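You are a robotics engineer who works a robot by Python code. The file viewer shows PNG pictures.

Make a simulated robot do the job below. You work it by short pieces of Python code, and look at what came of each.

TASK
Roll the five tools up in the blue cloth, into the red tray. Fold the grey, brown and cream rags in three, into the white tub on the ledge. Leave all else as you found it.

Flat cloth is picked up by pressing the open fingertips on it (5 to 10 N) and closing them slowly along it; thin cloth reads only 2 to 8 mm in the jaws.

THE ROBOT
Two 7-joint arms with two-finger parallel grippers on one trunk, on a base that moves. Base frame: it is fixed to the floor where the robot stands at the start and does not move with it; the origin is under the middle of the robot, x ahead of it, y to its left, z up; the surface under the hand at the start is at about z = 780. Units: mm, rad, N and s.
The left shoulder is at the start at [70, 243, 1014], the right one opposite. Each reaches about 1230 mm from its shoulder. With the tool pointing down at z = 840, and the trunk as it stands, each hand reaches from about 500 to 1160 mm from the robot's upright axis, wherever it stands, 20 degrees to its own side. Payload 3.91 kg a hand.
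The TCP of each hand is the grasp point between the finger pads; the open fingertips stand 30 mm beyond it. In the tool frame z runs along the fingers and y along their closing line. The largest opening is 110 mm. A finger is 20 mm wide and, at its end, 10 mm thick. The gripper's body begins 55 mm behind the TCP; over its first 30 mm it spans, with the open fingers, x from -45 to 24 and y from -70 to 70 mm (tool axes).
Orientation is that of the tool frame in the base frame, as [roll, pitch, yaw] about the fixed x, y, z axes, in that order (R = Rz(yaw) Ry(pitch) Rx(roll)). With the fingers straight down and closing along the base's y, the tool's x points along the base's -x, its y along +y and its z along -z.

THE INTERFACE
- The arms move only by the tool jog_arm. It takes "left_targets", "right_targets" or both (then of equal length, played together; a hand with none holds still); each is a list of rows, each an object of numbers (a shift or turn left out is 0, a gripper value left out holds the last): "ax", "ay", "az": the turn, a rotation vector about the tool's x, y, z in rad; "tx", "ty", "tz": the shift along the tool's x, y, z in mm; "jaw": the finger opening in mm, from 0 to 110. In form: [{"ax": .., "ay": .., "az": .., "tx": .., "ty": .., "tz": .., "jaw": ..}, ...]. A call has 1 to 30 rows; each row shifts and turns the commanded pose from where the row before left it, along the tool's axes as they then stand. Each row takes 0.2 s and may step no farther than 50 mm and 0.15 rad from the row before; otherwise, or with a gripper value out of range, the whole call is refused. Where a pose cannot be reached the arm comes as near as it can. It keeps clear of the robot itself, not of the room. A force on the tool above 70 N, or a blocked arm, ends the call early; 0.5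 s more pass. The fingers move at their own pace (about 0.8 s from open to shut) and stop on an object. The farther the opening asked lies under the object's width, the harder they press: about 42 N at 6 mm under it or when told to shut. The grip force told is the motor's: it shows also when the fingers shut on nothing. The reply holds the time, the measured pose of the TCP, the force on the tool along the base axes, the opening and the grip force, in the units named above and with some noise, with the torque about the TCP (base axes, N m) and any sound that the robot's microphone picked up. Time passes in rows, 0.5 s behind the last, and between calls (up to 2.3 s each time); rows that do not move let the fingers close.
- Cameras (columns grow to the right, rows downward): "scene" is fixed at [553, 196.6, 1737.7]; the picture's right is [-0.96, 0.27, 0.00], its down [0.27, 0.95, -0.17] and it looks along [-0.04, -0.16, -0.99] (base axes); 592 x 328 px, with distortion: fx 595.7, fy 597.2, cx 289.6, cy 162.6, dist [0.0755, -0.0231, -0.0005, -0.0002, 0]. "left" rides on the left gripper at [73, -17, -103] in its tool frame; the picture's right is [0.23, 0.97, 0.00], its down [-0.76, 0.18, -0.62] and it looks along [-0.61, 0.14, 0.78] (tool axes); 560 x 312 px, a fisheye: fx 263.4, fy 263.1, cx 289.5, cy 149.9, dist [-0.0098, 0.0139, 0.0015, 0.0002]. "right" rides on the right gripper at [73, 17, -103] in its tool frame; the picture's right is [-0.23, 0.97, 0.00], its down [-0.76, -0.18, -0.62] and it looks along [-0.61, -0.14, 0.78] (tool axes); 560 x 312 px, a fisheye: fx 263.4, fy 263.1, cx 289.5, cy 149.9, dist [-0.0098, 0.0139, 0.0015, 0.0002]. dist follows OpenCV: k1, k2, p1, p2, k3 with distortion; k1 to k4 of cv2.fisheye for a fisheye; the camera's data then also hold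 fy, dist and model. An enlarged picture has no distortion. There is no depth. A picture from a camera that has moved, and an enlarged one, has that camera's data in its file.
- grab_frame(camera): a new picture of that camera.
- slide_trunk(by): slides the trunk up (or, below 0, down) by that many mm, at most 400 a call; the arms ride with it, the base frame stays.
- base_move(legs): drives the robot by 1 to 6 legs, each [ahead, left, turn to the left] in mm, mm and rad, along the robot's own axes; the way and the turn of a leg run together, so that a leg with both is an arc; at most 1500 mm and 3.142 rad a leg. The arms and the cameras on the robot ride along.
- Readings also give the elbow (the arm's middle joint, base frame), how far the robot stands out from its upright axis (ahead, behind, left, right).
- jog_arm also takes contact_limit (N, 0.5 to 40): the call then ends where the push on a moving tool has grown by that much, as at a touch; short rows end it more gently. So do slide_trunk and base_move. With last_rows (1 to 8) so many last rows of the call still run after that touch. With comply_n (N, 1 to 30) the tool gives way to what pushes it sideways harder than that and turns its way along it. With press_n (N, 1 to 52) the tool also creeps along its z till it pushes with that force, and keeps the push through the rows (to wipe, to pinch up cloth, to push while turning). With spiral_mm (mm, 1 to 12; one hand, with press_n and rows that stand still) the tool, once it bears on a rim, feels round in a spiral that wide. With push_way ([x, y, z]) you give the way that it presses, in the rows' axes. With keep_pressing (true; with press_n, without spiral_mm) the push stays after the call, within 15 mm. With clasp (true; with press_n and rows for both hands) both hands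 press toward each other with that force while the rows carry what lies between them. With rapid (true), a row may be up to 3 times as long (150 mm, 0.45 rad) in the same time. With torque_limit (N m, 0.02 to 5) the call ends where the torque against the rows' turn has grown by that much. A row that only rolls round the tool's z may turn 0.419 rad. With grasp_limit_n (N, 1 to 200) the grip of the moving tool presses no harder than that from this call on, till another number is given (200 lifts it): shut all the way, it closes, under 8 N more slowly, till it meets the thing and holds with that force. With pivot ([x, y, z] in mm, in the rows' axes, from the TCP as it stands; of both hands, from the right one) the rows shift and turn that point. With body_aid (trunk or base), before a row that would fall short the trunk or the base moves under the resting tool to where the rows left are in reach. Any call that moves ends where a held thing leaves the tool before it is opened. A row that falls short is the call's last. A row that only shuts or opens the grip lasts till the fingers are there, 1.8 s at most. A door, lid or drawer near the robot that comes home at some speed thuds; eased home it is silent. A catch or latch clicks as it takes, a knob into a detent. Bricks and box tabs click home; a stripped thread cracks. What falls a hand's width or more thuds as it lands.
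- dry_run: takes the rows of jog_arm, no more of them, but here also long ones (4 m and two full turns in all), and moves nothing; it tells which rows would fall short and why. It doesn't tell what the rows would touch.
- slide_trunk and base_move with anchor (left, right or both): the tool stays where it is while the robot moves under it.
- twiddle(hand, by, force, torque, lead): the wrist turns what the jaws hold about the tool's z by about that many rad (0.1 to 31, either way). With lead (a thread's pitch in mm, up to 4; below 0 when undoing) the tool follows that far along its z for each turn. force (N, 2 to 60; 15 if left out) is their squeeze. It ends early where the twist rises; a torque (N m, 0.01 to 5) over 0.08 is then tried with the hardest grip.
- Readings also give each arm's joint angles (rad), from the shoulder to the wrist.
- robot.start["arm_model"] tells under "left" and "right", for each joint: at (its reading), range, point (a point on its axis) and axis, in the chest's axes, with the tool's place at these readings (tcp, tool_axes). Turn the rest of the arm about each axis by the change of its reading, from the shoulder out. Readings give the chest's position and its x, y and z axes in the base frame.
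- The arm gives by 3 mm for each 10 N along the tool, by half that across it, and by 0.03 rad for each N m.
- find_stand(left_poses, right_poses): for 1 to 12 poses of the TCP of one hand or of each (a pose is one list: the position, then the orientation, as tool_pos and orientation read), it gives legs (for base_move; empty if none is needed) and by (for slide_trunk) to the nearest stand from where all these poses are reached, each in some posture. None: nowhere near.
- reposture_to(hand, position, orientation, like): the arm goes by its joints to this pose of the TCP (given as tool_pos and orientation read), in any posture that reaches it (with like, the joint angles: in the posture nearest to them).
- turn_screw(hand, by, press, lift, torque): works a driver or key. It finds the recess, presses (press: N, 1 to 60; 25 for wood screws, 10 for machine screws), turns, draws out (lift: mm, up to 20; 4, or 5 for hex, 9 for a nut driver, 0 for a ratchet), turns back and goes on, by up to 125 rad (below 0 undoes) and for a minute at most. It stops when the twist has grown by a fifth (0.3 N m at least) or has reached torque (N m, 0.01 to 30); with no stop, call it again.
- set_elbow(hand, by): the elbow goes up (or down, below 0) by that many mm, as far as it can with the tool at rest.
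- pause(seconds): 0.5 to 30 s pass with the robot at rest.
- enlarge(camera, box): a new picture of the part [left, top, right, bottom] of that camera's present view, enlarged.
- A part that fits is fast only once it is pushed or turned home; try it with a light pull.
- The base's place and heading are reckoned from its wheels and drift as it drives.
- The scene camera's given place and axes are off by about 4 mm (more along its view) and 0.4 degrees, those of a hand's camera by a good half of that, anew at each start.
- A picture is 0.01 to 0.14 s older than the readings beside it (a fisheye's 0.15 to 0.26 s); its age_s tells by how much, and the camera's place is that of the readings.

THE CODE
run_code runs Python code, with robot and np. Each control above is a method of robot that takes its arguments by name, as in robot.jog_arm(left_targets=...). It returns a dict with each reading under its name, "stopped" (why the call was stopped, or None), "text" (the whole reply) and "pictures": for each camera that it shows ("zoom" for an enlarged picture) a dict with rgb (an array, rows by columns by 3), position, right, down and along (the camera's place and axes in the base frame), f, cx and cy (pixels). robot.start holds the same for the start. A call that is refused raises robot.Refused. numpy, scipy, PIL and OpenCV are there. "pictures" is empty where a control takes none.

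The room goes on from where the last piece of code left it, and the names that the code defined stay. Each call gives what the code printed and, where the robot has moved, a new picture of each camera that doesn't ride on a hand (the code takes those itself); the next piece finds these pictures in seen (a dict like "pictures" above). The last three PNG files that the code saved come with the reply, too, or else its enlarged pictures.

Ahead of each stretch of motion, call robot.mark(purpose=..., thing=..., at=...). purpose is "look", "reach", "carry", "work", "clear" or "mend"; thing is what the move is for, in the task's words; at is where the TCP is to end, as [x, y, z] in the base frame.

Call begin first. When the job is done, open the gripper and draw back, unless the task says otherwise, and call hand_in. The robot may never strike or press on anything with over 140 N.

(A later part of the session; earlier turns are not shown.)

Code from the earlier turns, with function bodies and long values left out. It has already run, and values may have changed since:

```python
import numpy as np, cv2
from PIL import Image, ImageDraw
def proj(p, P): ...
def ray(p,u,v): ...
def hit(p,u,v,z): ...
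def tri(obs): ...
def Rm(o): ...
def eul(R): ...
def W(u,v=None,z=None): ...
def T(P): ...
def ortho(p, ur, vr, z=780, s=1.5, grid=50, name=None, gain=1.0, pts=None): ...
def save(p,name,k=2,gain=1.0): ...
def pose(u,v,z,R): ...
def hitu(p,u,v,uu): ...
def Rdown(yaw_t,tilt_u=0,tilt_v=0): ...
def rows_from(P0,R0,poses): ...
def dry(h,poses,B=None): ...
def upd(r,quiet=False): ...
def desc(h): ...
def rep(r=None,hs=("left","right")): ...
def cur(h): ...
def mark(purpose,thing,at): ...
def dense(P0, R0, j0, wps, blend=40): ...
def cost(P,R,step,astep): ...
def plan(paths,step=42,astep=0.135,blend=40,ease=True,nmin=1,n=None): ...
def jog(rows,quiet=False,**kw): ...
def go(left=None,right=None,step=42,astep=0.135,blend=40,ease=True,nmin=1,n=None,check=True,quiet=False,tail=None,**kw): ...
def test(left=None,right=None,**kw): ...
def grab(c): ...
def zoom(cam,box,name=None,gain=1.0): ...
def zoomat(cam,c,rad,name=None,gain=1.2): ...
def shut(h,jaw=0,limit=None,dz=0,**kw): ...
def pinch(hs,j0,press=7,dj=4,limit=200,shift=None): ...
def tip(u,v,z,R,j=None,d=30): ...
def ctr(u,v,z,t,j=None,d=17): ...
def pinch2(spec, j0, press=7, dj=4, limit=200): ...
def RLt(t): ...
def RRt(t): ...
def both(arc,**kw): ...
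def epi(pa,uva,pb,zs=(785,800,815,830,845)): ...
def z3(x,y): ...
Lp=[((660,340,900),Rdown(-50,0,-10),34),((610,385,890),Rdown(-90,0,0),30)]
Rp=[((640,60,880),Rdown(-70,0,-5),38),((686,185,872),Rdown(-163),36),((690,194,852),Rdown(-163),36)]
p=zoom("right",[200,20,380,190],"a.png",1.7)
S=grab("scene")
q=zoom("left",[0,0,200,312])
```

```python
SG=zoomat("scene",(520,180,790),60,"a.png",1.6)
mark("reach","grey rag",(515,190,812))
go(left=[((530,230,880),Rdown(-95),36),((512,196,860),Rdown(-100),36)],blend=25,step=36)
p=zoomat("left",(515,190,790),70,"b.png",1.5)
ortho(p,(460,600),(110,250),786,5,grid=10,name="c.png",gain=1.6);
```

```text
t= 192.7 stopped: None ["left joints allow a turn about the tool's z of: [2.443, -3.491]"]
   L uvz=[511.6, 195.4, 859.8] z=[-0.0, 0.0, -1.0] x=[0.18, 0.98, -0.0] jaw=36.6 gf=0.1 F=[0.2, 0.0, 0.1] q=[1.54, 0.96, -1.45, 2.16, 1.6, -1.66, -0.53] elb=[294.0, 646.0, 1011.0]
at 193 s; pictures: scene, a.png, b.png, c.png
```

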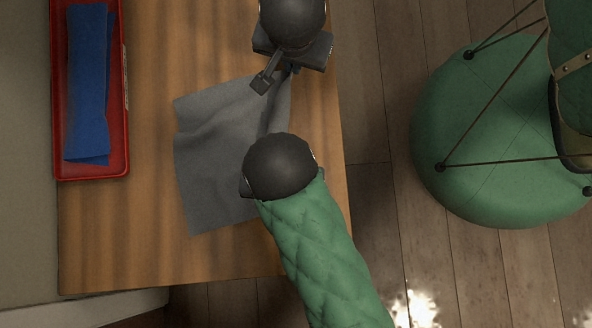

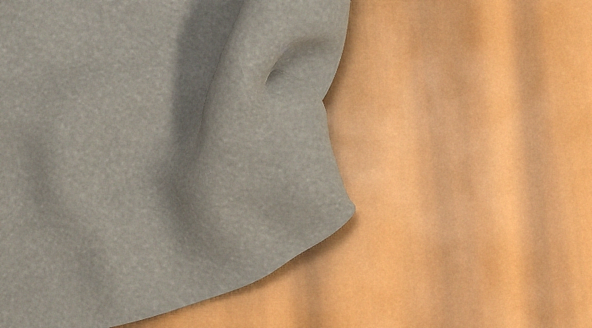

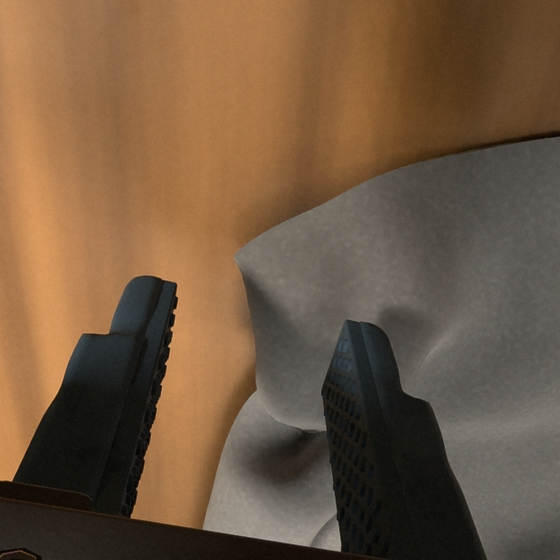

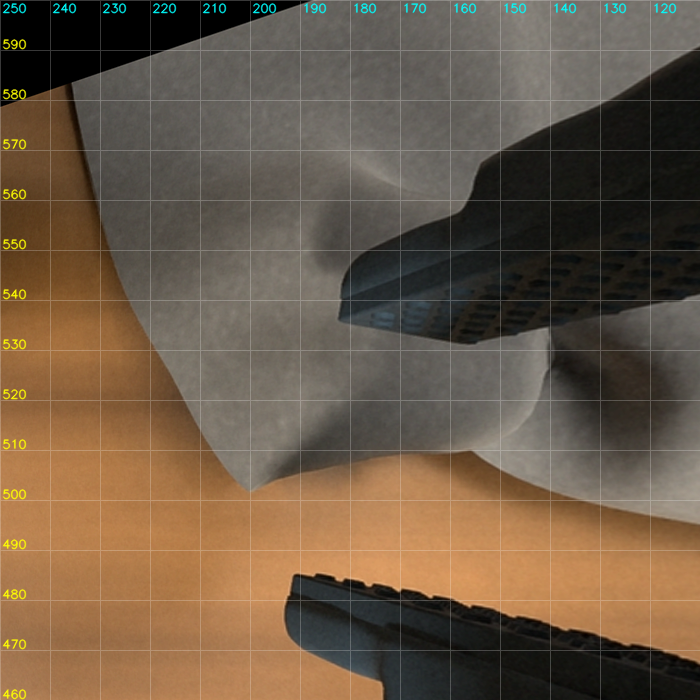

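```python
mark("clear","grey rag",(480,-10,850))
go(right=[tip(478,-14,790,Rdown(-105))],step=10,quiet=True,tail=[dict(jaw=28)])
mark("reach","grey rag",(647,225,812))
Lp=[((640,222,856),Rdown(-81),28),((647,225,836),Rdown(-81),28)]
Rp=[tip(480,-20,826,Rdown(-103),28),((650,28,856),Rdown(-81),28),((657,31,836),Rdown(-81),28)]
go(left=Lp,right=Rp,blend=18,step=28)
p=zoomat("left",(650,225,785),80); q=zoomat("right",(660,31,785),80)
a=ortho(p,(590,710),(170,290),782,4,grid=10,gain=1.5); b=ortho(q,(590,710),(-30,90),782,4,grid=10,gain=1.5)
Image.fromarray(np.hstack([a,b])).save("b.png")
```

```text
t= 196.1 stopped: None ["left joints allow a turn about the tool's z of: [2.443, -3.316]", "right joints allow a turn about the tool's z of: [3.491, -2.443]"]
   L uvz=[646.6, 224.9, 837.2] z=[0.01, 0.0, -1.0] x=[-0.16, 0.99, 0.0] jaw=27.6 gf=0.1 F=[0.2, 0.0, -0.1] q=[1.52, 0.88, -1.47, 1.85, 1.54, -1.64, -0.43] elb=[328.0, 616.0, 1001.0]
   R uvz=[656.9, 31.2, 836.9] z=[-0.0, -0.0, -1.0] x=[-0.16, 0.99, -0.0] jaw=28.4 gf=0.0 F=[-0.1, 0.2, 0.1] q=[1.7, 0.38, -1.7, 1.65, -1.46, 1.47, -0.49] elb=[449.0, -429.0, 1078.0]
at 196 s; pictures: scene, b.png
```

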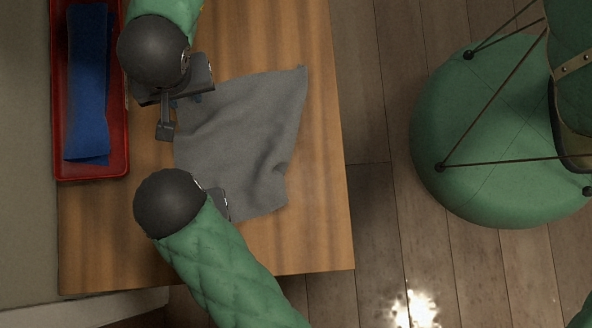

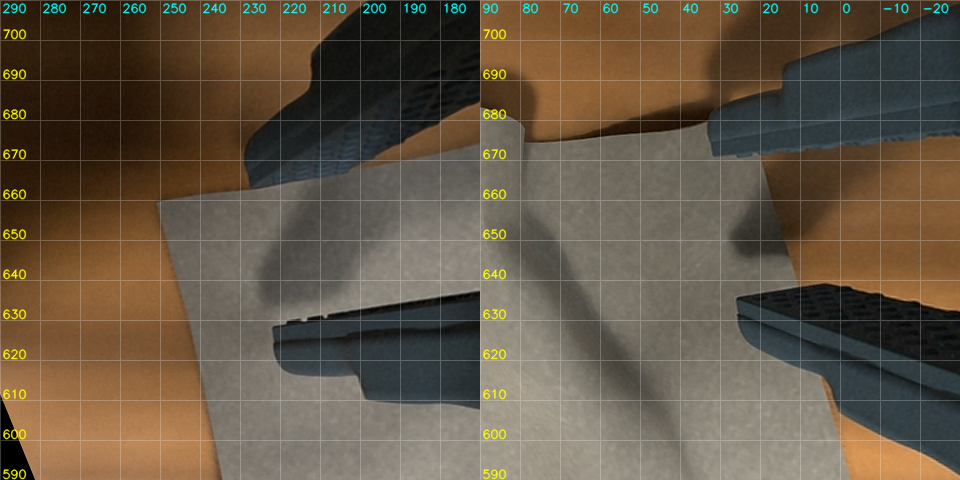

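```python
go(left=[tip(643,231,796,Rdown(-81)),tip(642.5,231,783,Rdown(-81))],right=[tip(658,37,796,Rdown(-81)),tip(658,37,783,Rdown(-81))],step=9,blend=5,quiet=True)
pinch2({"left":0,"right":0},28)
p=zoom("left",[200,20,380,190],"a.png",1.6)
q=zoom("right",[200,20,380,190],"b.png",1.4)
```

```text
t= 205.1 stopped: None ["left joints allow a turn about the tool's z of: [2.443, -3.491]", "right joints allow a turn about the tool's z of: [3.491, -2.443]"]
   L uvz=[642.7, 231.3, 811.9] z=[-0.0, -0.01, -1.0] x=[-0.16, 0.99, -0.0] jaw=2.8 gf=5.2 F=[0.2, 0.9, 7.3] q=[1.5, 0.89, -1.48, 1.85, 1.53, -1.6, -0.44] elb=[321.0, 621.0, 991.0]
   R uvz=[657.8, 37.5, 812.1] z=[0.01, 0.0, -1.0] x=[-0.16, 0.99, 0.0] jaw=1.6 gf=41.7 F=[0.0, 0.4, 5.7] q=[1.68, 0.37, -1.72, 1.64, -1.49, 1.44, -0.48] elb=[453.0, -422.0, 1067.0]
at 205 s; pictures: scene, a.png, b.png
```

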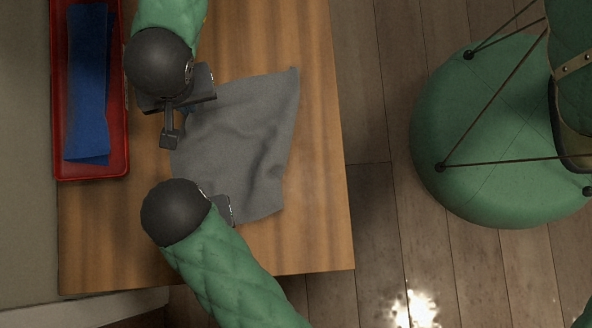

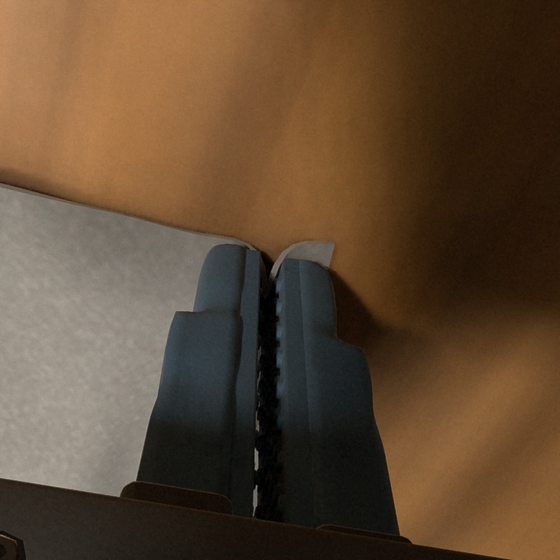

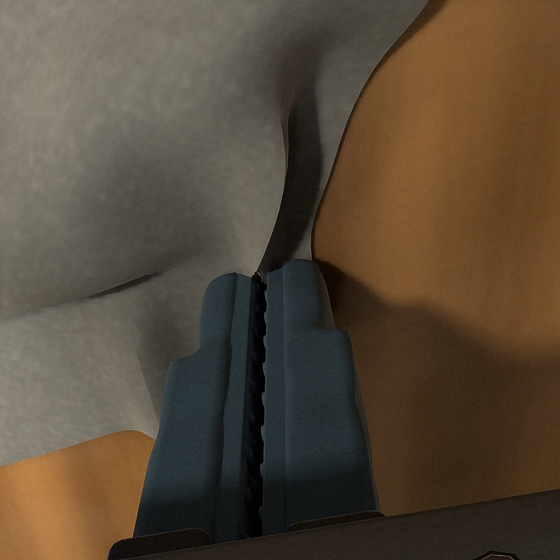

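```python
mark("work","grey rag",(450,245,1050))
def Rt(t,y=-90): return Rdown(y,0,t)
Lp=[tip(630,233,815,Rt(-6,-83)),tip(545,238,900,Rt(-18,-88)),tip(465,242,1000,Rt(-10)),tip(450,243,1025,Rt(-5))]
Rp=[tip(640,37,815,Rt(-6,-83)),tip(547,36,900,Rt(-18,-88)),tip(465,35,1000,Rt(-10)),tip(450,35,1025,Rt(-5))]
print(test(left=Lp,right=Rp))
go(left=Lp,right=Rp,blend=40,step=26,tail=[dict(jaw=0),dict(),dict()])
p=zoom("left",[0,0,200,312]); q=zoom("right",[0,0,200,312])
save(p,"a.png",1.6,1.5); save(q,"b.png",1.6,1.4)
HL,HR=p,q
```

```text
every row is in reach
t= 208.7 stopped: None ["left joints allow a turn about the tool's z of: [2.618, -3.316]", "right joints allow a turn about the tool's z of: [3.84, -2.967]"]
   L uvz=[446.9, 242.3, 1051.5] z=[0.09, 0.0, -1.0] x=[-0.0, 1.0, 0.0] jaw=2.8 gf=5.0 F=[0.1, -0.1, -0.3] q=[1.78, 1.06, -1.29, 2.23, 1.85, -1.84, -0.34] elb=[242.0, 680.0, 1088.0]
   R uvz=[447.2, 34.8, 1051.9] z=[0.09, -0.0, -1.0] x=[-0.0, 1.0, -0.0] jaw=1.4 gf=41.9 F=[-0.1, 0.5, 0.1] q=[1.96, 0.46, -1.51, 2.05, -1.24, 1.61, 0.02] elb=[399.0, -466.0, 1211.0]
at 209 s; pictures: scene, a.png, b.png
```

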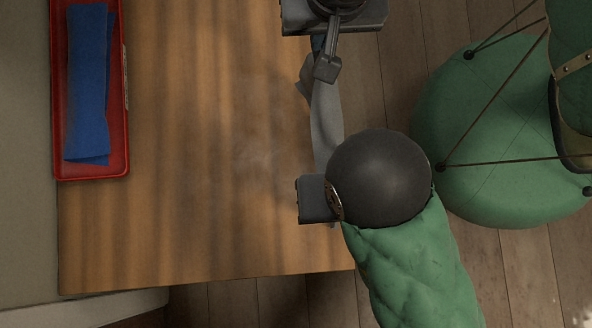

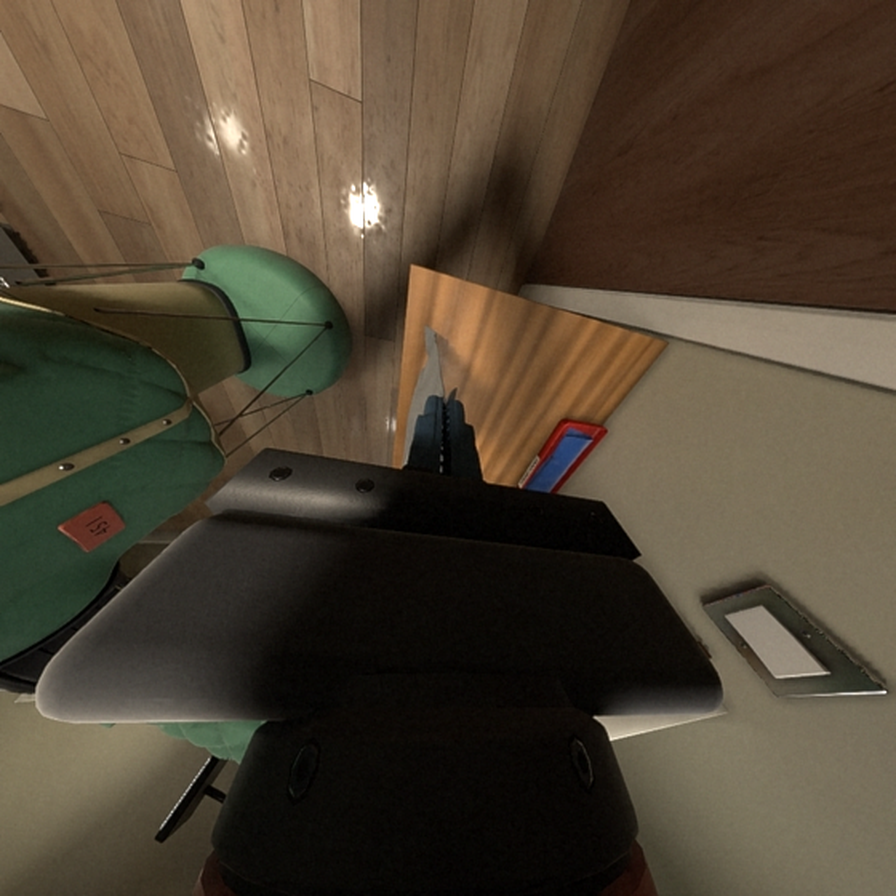

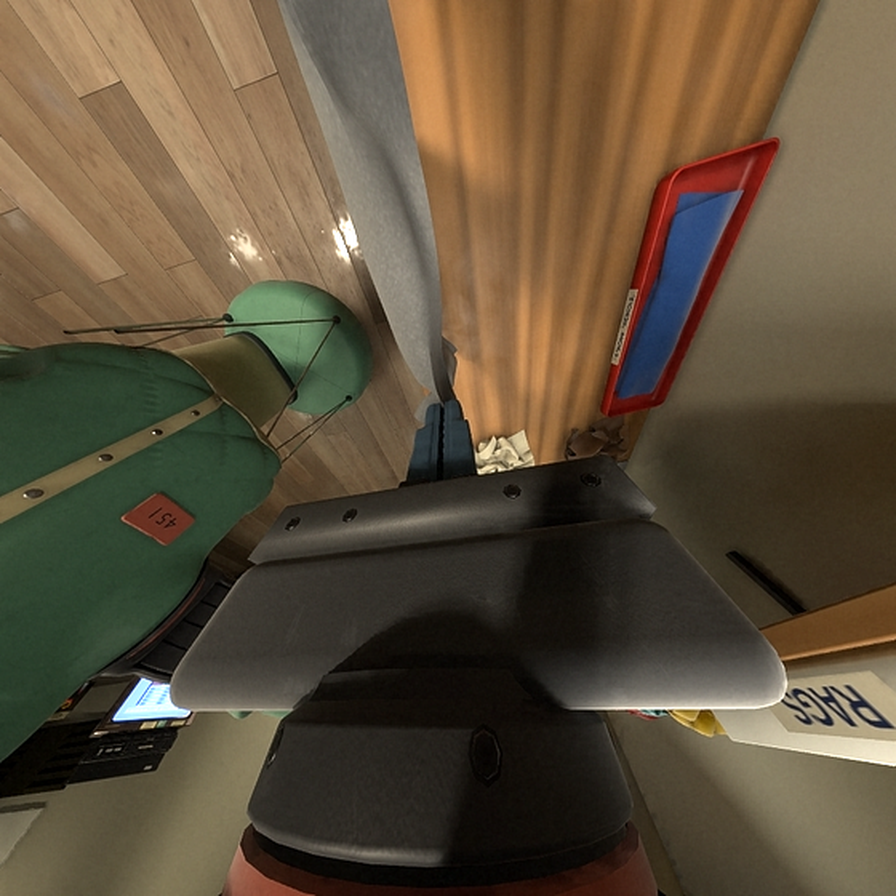

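```python
print(T(HR["position"]),T(HL["position"]))
for uv in [(728,738),(896,765),(896,657),(896,590),(896,630),(768,690),(800,735)]:
    print("R",uv,[hitu(HR,uv[0]/1.6,uv[1]/1.6,uu).round().tolist() for uu in (590,600,610,620)])
for uv in [(726,712),(612,740)]:
    print("L",uv,[hitu(HL,uv[0]/1.6,uv[1]/1.6,uu).round().tolist() for uu in (600,620,700,800,850)])
t1=zoom("right",[440,200,560,312],"a.png",1.4)
t2=zoom("left",[380,200,560,312],"b.png",1.4)
go(left=[tip(450,262,1025,Rt(-5))],right=[tip(450,20,1025,Rt(-5))],step=2.5,ease=False,contact_limit=1.5)
s=zoomat("scene",(450,140,980),130,"c.png",1.5)
```

```text
[ 456.02104497  107.93047086 1155.1       ] [ 420.90096934  314.64580723 1152.4       ]
R (728, 738) [[590.0, -180.0, 1180.0], [600.0, -202.0, 1181.0], [610.0, -223.0, 1183.0], [620.0, -245.0, 1185.0]]
R (896, 765) [[590.0, -73.0, 1180.0], [600.0, -86.0, 1182.0], [610.0, -100.0, 1184.0], [620.0, -113.0, 1186.0]]
R (896, 657) [[590.0, -31.0, 1155.0], [600.0, -42.0, 1155.0], [610.0, -52.0, 1155.0], [620.0, -62.0, 1155.0]]
R (896, 590) [[590.0, -8.0, 1141.0], [600.0, -17.0, 1140.0], [610.0, -25.0, 1139.0], [620.0, -34.0, 1138.0]]
R (896, 630) [[590.0, -22.0, 1149.0], [600.0, -31.0, 1149.0], [610.0, -41.0, 1148.0], [620.0, -51.0, 1148.0]]
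R (768, 690) [[590.0, -105.0, 1160.0], [600.0, -121.0, 1161.0], [610.0, -137.0, 1161.0], [620.0, -153.0, 1161.0]]
R (800, 735) [[590.0, -110.0, 1175.0], [600.0, -126.0, 1177.0], [610.0, -142.0, 1178.0], [620.0, -158.0, 1180.0]]
L (726, 712) [[600.0, 178.0, 1170.0], [620.0, 163.0, 1171.0], [700.0, 102.0, 1179.0], [800.0, 25.0, 1189.0], [850.0, -13.0, 1193.0]]
L (612, 740) [[600.0, 81.0, 1183.0], [620.0, 55.0, 1186.0], [700.0, -49.0, 1200.0], [800.0, -180.0, 1217.0], [850.0, -245.0, 1225.0]]
t= 213.6 stopped: stopped in row 5 (left hand): the force on the tool changed by as much as was asked; the commanded pose now lies on the row's line, as far along as the tool got ["left joints allow a turn about the tool's z of: [2.618, -3.316]", "right joints allow a turn about the tool's z of: [3.84, -2.967]", "stopped in row 5 (left hand): the force on the tool changed by as much as was asked; the commanded pose now lies on the row's line, as far along as the tool got"]
   L uvz=[447.4, 250.6, 1051.9] z=[0.08, -0.0, -1.0] x=[0.0, 1.0, -0.0] jaw=2.8 gf=4.8 F=[0.3, -1.3, -0.1] q=[1.78, 1.07, -1.28, 2.23, 1.86, -1.84, -0.35] elb=[236.0, 684.0, 1086.0]
   R uvz=[448.2, 28.5, 1053.5] z=[0.09, 0.0, -1.0] x=[-0.0, 1.0, 0.0] jaw=1.4 gf=42.0 F=[-0.1, 1.7, 0.1] q=[1.97, 0.47, -1.52, 2.05, -1.24, 1.61, 0.01] elb=[394.0, -473.0, 1214.0]
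at 214 s; pictures: scene, a.png, b.png, c.png
```

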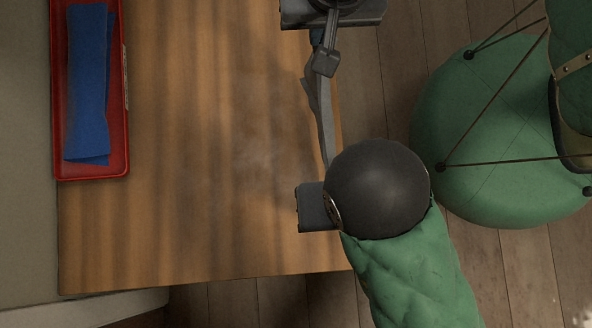

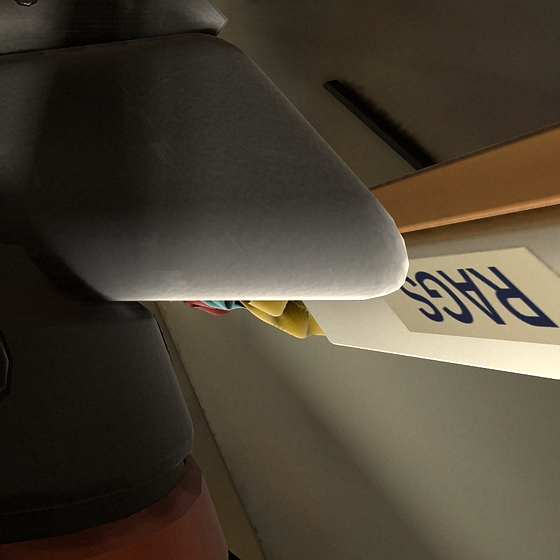

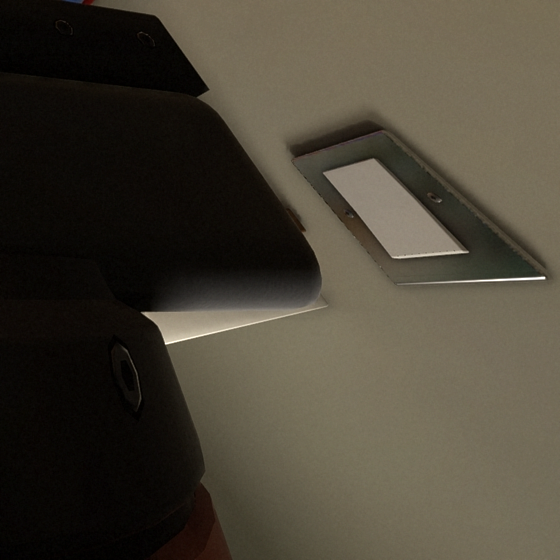

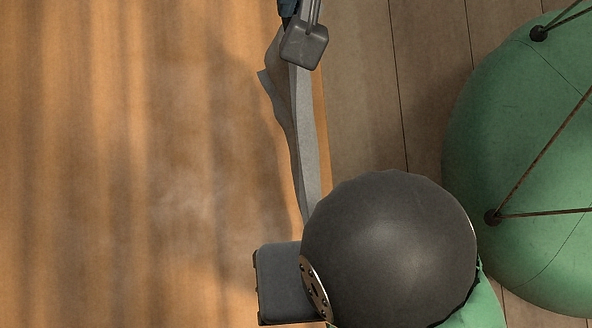

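```python
arc=[(452,985,-5),(560,878,-14),(650,800,-6),(690,790,0)]
mark("work","grey rag",(690,250,820))
go(left=[tip(u,249.5,z,Rt(t)) for u,z,t in arc],right=[tip(u,29.5,z,Rt(t)) for u,z,t in arc],blend=30,step=22)
S=grab("scene"); s=zoomat("scene",(580,140,785),170)
ortho(s,(420,740),(-40,320),783,2.5,grid=20,name="a.png",gain=1.6);
p=zoom("left",[0,0,200,312]); q=zoom("right",[0,0,200,312])
save(p,"b.png",1.6,1.5); save(q,"c.png",1.6,1.4)
```

```text
t= 218.3 stopped: None ["left joints allow a turn about the tool's z of: [2.269, -3.665]", "right joints allow a turn about the tool's z of: [3.665, -2.443]"]
   L uvz=[689.9, 250.5, 821.5] z=[0.01, 0.0, -1.0] x=[-0.0, 1.0, 0.0] jaw=2.8 gf=5.2 F=[0.1, -1.3, 0.6] q=[1.5, 0.86, -1.46, 1.73, 1.52, -1.62, -0.68] elb=[333.0, 610.0, 993.0]
   R uvz=[689.4, 28.3, 820.5] z=[0.0, 0.0, -1.0] x=[0.01, 1.0, 0.0] jaw=1.4 gf=41.5 F=[-0.2, 1.8, 0.6] q=[1.68, 0.36, -1.71, 1.57, -1.48, 1.46, -0.38] elb=[454.0, -419.0, 1067.0]
at 218 s; pictures: scene, a.png, b.png, c.png
```

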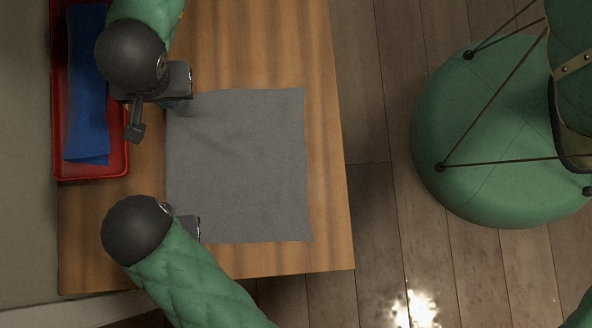

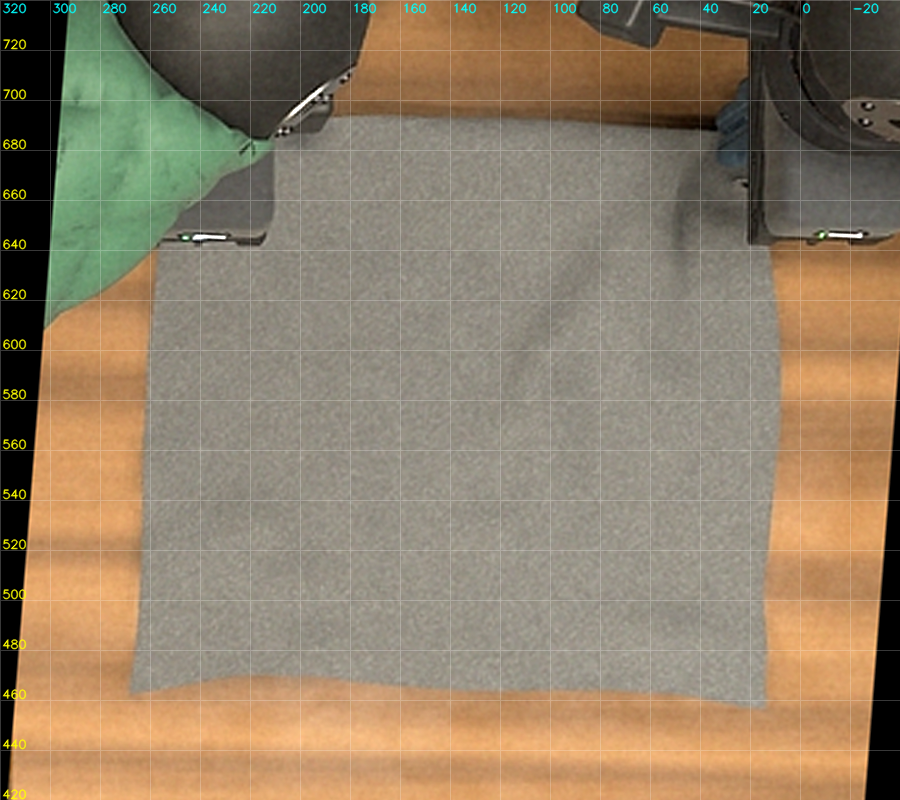

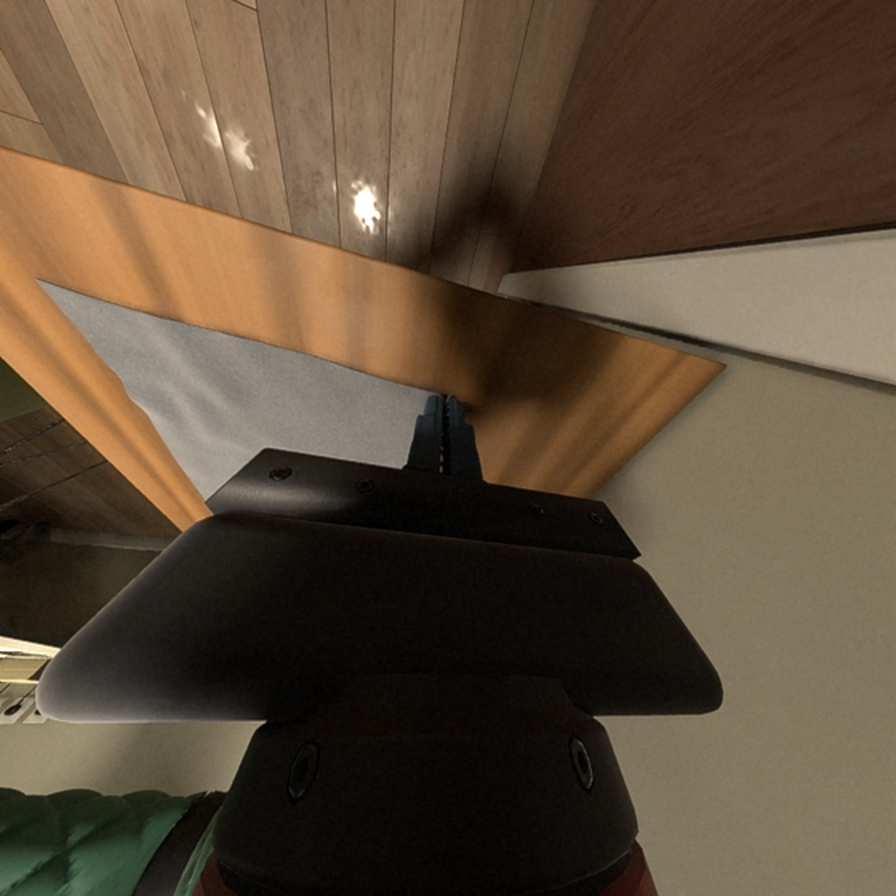

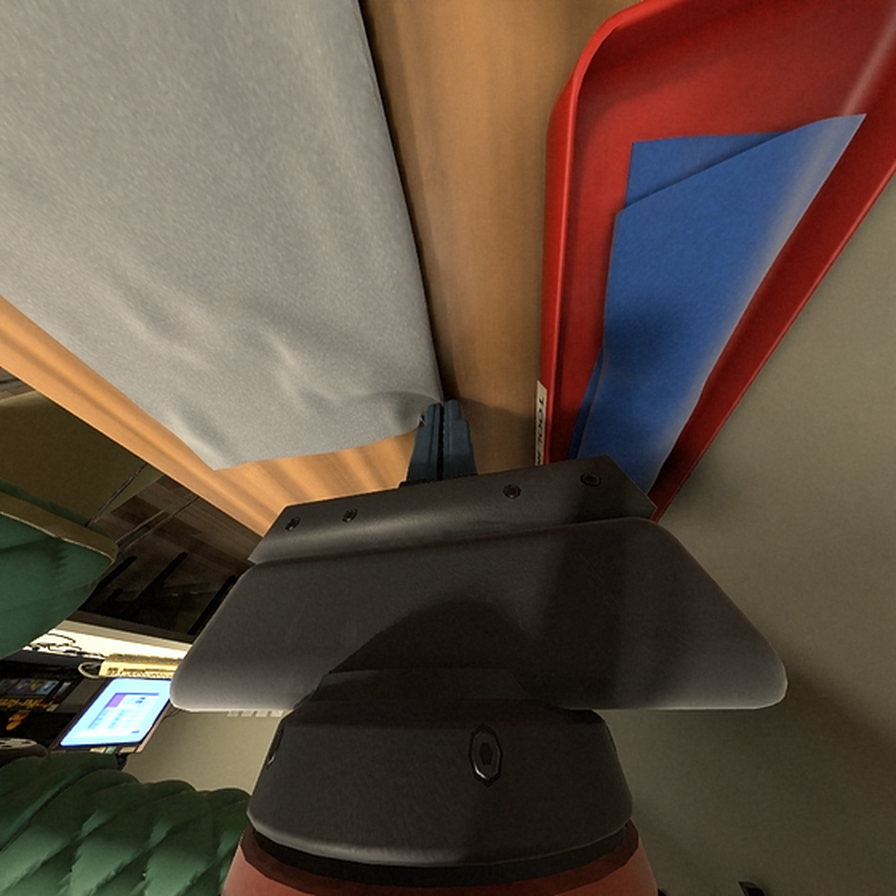

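```python
arc=[(686,812,-10),(664,836,-25),(632,841,-40),(604,824,-52),(590,801,-58)]
mark("work","grey rag",tip(590,250,801,Rt(-58))[0])
go(left=[tip(u,249,z,Rt(t)) for u,z,t in arc],right=[tip(u-1,29.5,z,Rt(t)) for u,z,t in arc],blend=14,step=12,astep=0.09)
s=zoomat("scene",(580,140,785),170)
ortho(s,(420,740),(-40,320),783,2.5,grid=20,name="a.png",gain=1.6);
p=zoom("left",[0,0,200,312]); q=zoom("right",[0,0,200,312])
save(p,"b.png",1.6,1.5); save(q,"c.png",1.6,1.4)
```

```text
t= 222.1 stopped: None ["left joints allow a turn about the tool's z of: [3.316, -4.712]", "right joints allow a turn about the tool's z of: [2.967, -4.014]"]
   L uvz=[565.0, 249.3, 817.9] z=[0.84, 0.0, -0.54] x=[-0.0, 1.0, 0.0] jaw=2.8 gf=4.8 F=[0.1, -0.4, -0.4] q=[1.33, 1.16, -1.52, 2.38, 0.38, -1.27, -0.14] elb=[200.0, 706.0, 955.0]
   R uvz=[563.9, 29.0, 816.6] z=[0.85, -0.0, -0.53] x=[-0.0, 1.0, -0.0] jaw=1.2 gf=41.9 F=[-0.2, 1.4, 0.7] q=[1.76, 0.4, -1.96, 2.19, -2.6, 1.53, 0.39] elb=[442.0, -441.0, 1097.0]
at 222 s; pictures: scene, a.png, b.png, c.png
```

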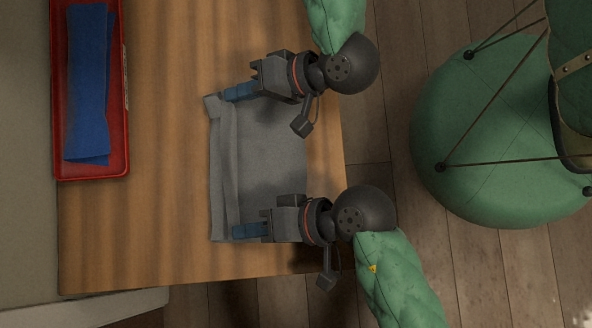

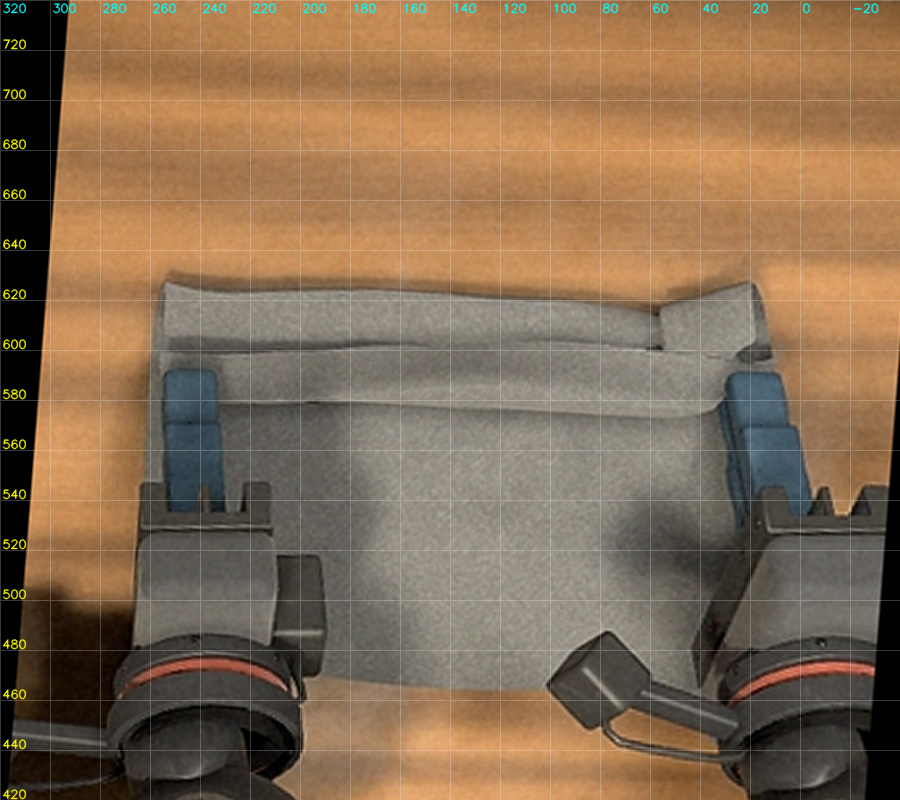

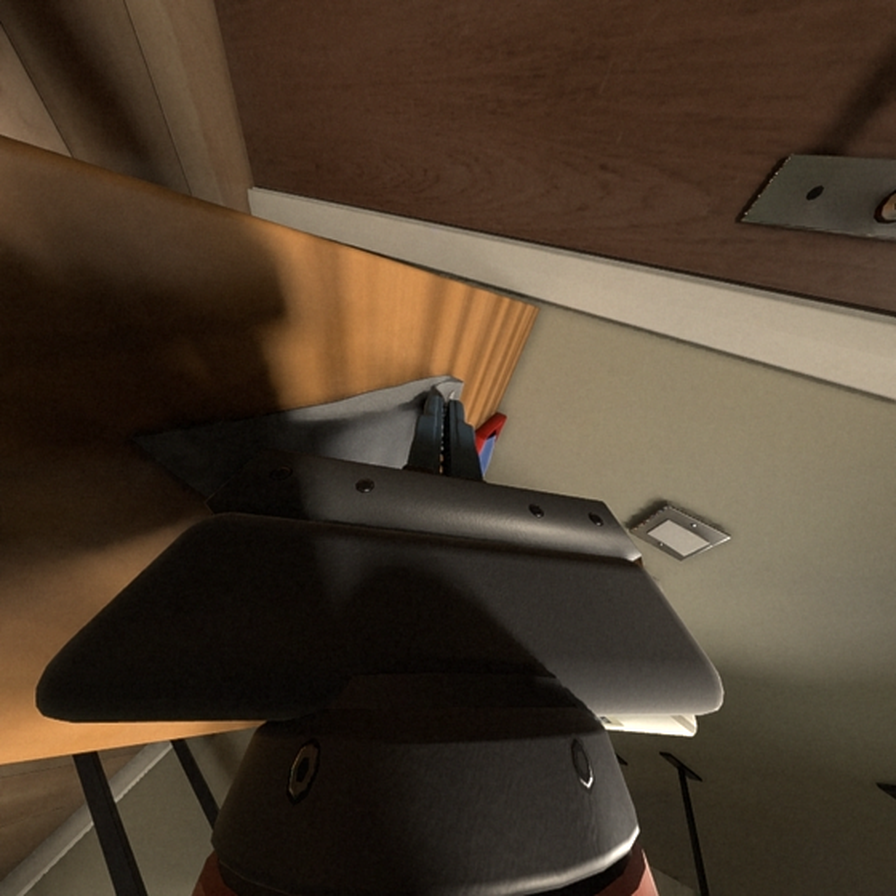

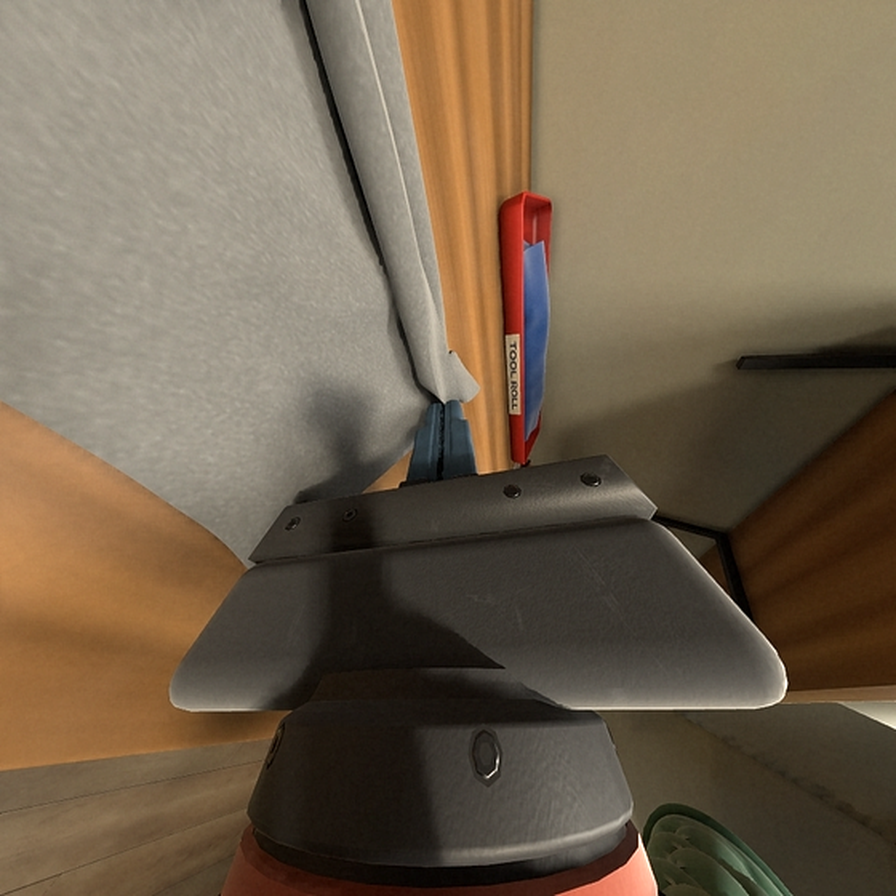

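```python
mark("clear","grey rag",(530,249,860))
go(left=[tip(588,249,803,Rt(-57),18)],right=[tip(587,29.5,803,Rt(-57),18)],n=2,ease=False,tail=[dict()],quiet=True)
mark("reach","grey rag",(490,250,812))
go(left=[tip(556,249,818,Rt(-48),22),tip(500,251,826,Rt(-10),28),tip(490,251,812,Rt(0),28)],right=[tip(555,29.5,818,Rt(-48),22),tip(496,30,826,Rt(-10),28),tip(484,30,812,Rt(0),28)],blend=14,step=18,astep=0.11)
s=zoomat("scene",(570,140,785),150)
ortho(s,(420,700),(-40,320),785,2.8,grid=20,name="a.png",gain=1.6);
p=zoom("left",[0,0,200,312]); q=zoom("right",[0,0,200,312])
save(p,"b.png",1.6,1.5); save(q,"c.png",1.6,1.4)
```

```text
t= 225.7 stopped: None ["left joints allow a turn about the tool's z of: [2.443, -3.316]", "right joints allow a turn about the tool's z of: [2.967, -2.967]"]
   L uvz=[490.2, 250.8, 842.4] z=[-0.0, 0.0, -1.0] x=[0.01, 1.0, 0.0] jaw=26.4 gf=0.1 F=[0.1, -0.2, -0.2] q=[1.52, 1.08, -1.46, 2.21, 1.58, -1.64, -0.44] elb=[241.0, 686.0, 1005.0]
   R uvz=[483.9, 30.2, 841.6] z=[0.0, -0.0, -1.0] x=[0.0, 1.0, -0.0] jaw=26.8 gf=0.0 F=[-0.4, 0.3, 0.4] q=[1.72, 0.46, -1.68, 2.05, -1.48, 1.47, -0.01] elb=[433.0, -468.0, 1086.0]
at 226 s; pictures: scene, a.png, b.png, c.png
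```

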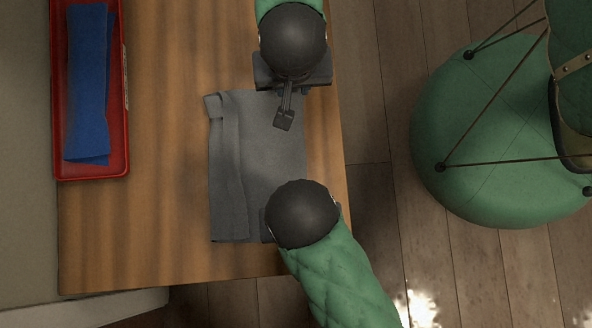

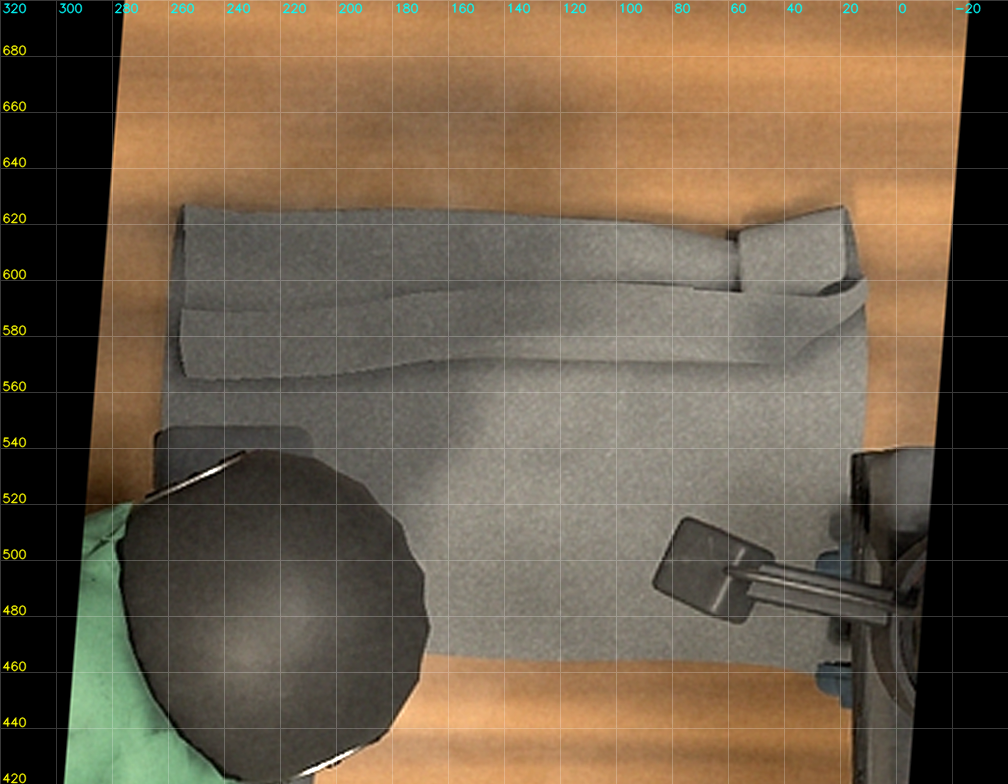

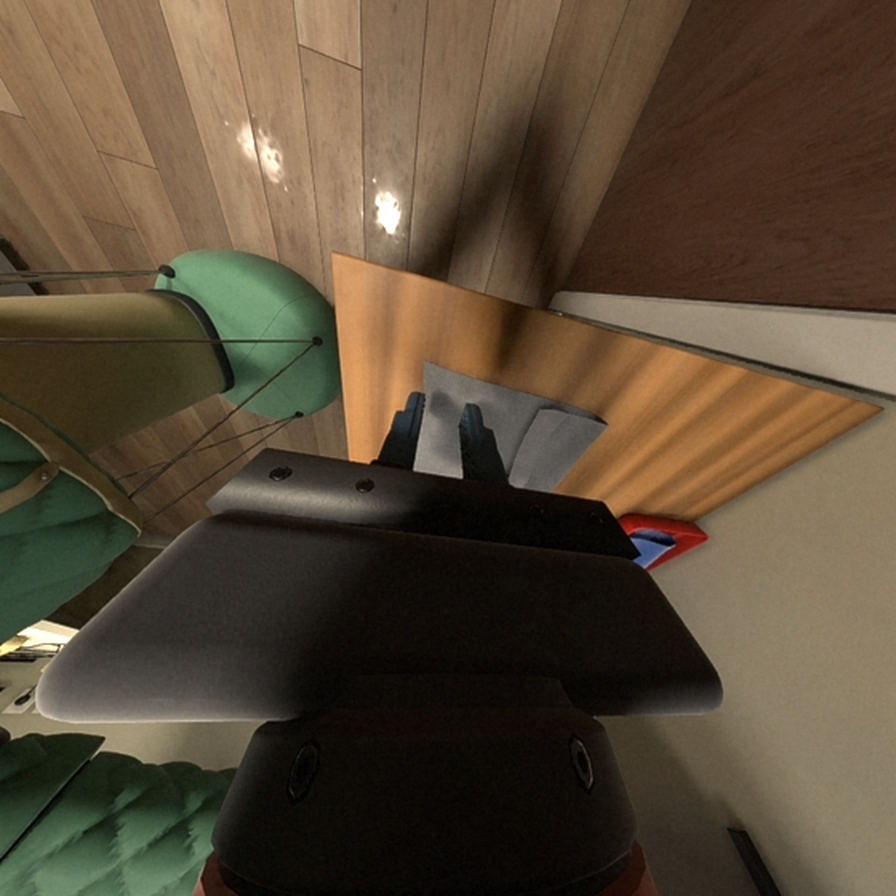

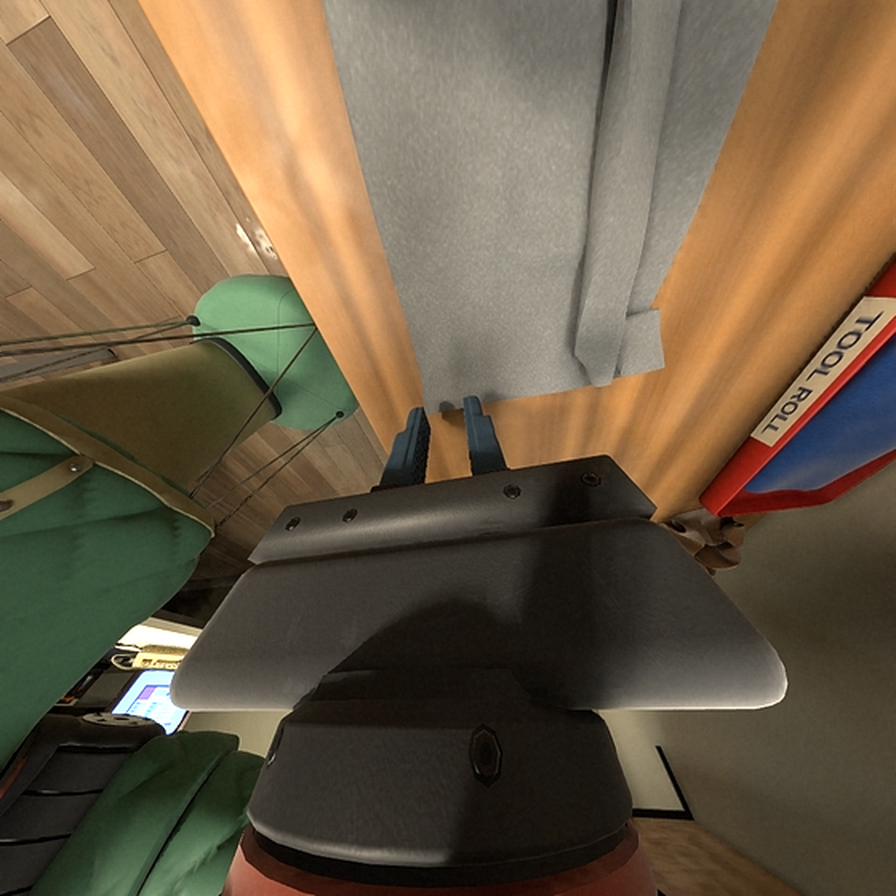

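```python
mark("work","grey rag",(535,215,815))
go(left=[tip(600,222,815,Rt(0),0),tip(611,218,802,Rt(0),0)],right=[tip(605,42,815,Rt(0),0),tip(613,44,802,Rt(0),0)],blend=12,step=22,quiet=True,tail=[dict(jaw=0)])
go(left=[tip(610,218,784.8,Rt(0)),tip(532,218,784.8,Rt(0))],right=[tip(612,44,785.2,Rt(0)),tip(532,40,784.8,Rt(0))],blend=3,step=5,ease=False,contact_limit=4)
s=zoomat("scene",(570,140,785),150)
ortho(s,(420,700),(-40,320),785,2.8,grid=20,name="a.png",gain=1.6);
p=zoom("left",[0,0,200,312]); q=zoom("right",[0,0,200,312])
save(p,"b.png",1.6,1.5); save(q,"c.png",1.6,1.4)
```

```text
t= 229.2 stopped: stopped in row 4 (right hand): the force on the tool changed by as much as was asked; the commanded pose now lies on the row's line, as far along as the tool got ["left joints allow a turn about the tool's z of: [2.443, -3.491]", "right joints allow a turn about the tool's z of: [3.316, -2.618]", "stopped in row 4 (right hand): the force on the tool changed by as much as was asked; the commanded pose now lies on the row's line, as far along as the tool got"]
   L uvz=[610.5, 218.3, 819.2] z=[0.01, -0.0, -1.0] x=[0.0, 1.0, -0.0] jaw=0.0 gf=28.3 F=[0.2, -0.3, -0.3] q=[1.48, 0.91, -1.47, 1.94, 1.52, -1.62, -0.54] elb=[315.0, 628.0, 993.0]
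   R uvz=[612.8, 44.1, 821.2] z=[0.0, 0.01, -1.0] x=[0.0, 1.0, 0.01] jaw=0.0 gf=29.6 F=[0.7, 0.4, 3.4] q=[1.67, 0.39, -1.7, 1.75, -1.5, 1.46, -0.24] elb=[450.0, -433.0, 1068.0]
at 229 s; pictures: scene, a.png, b.png, c.png
```

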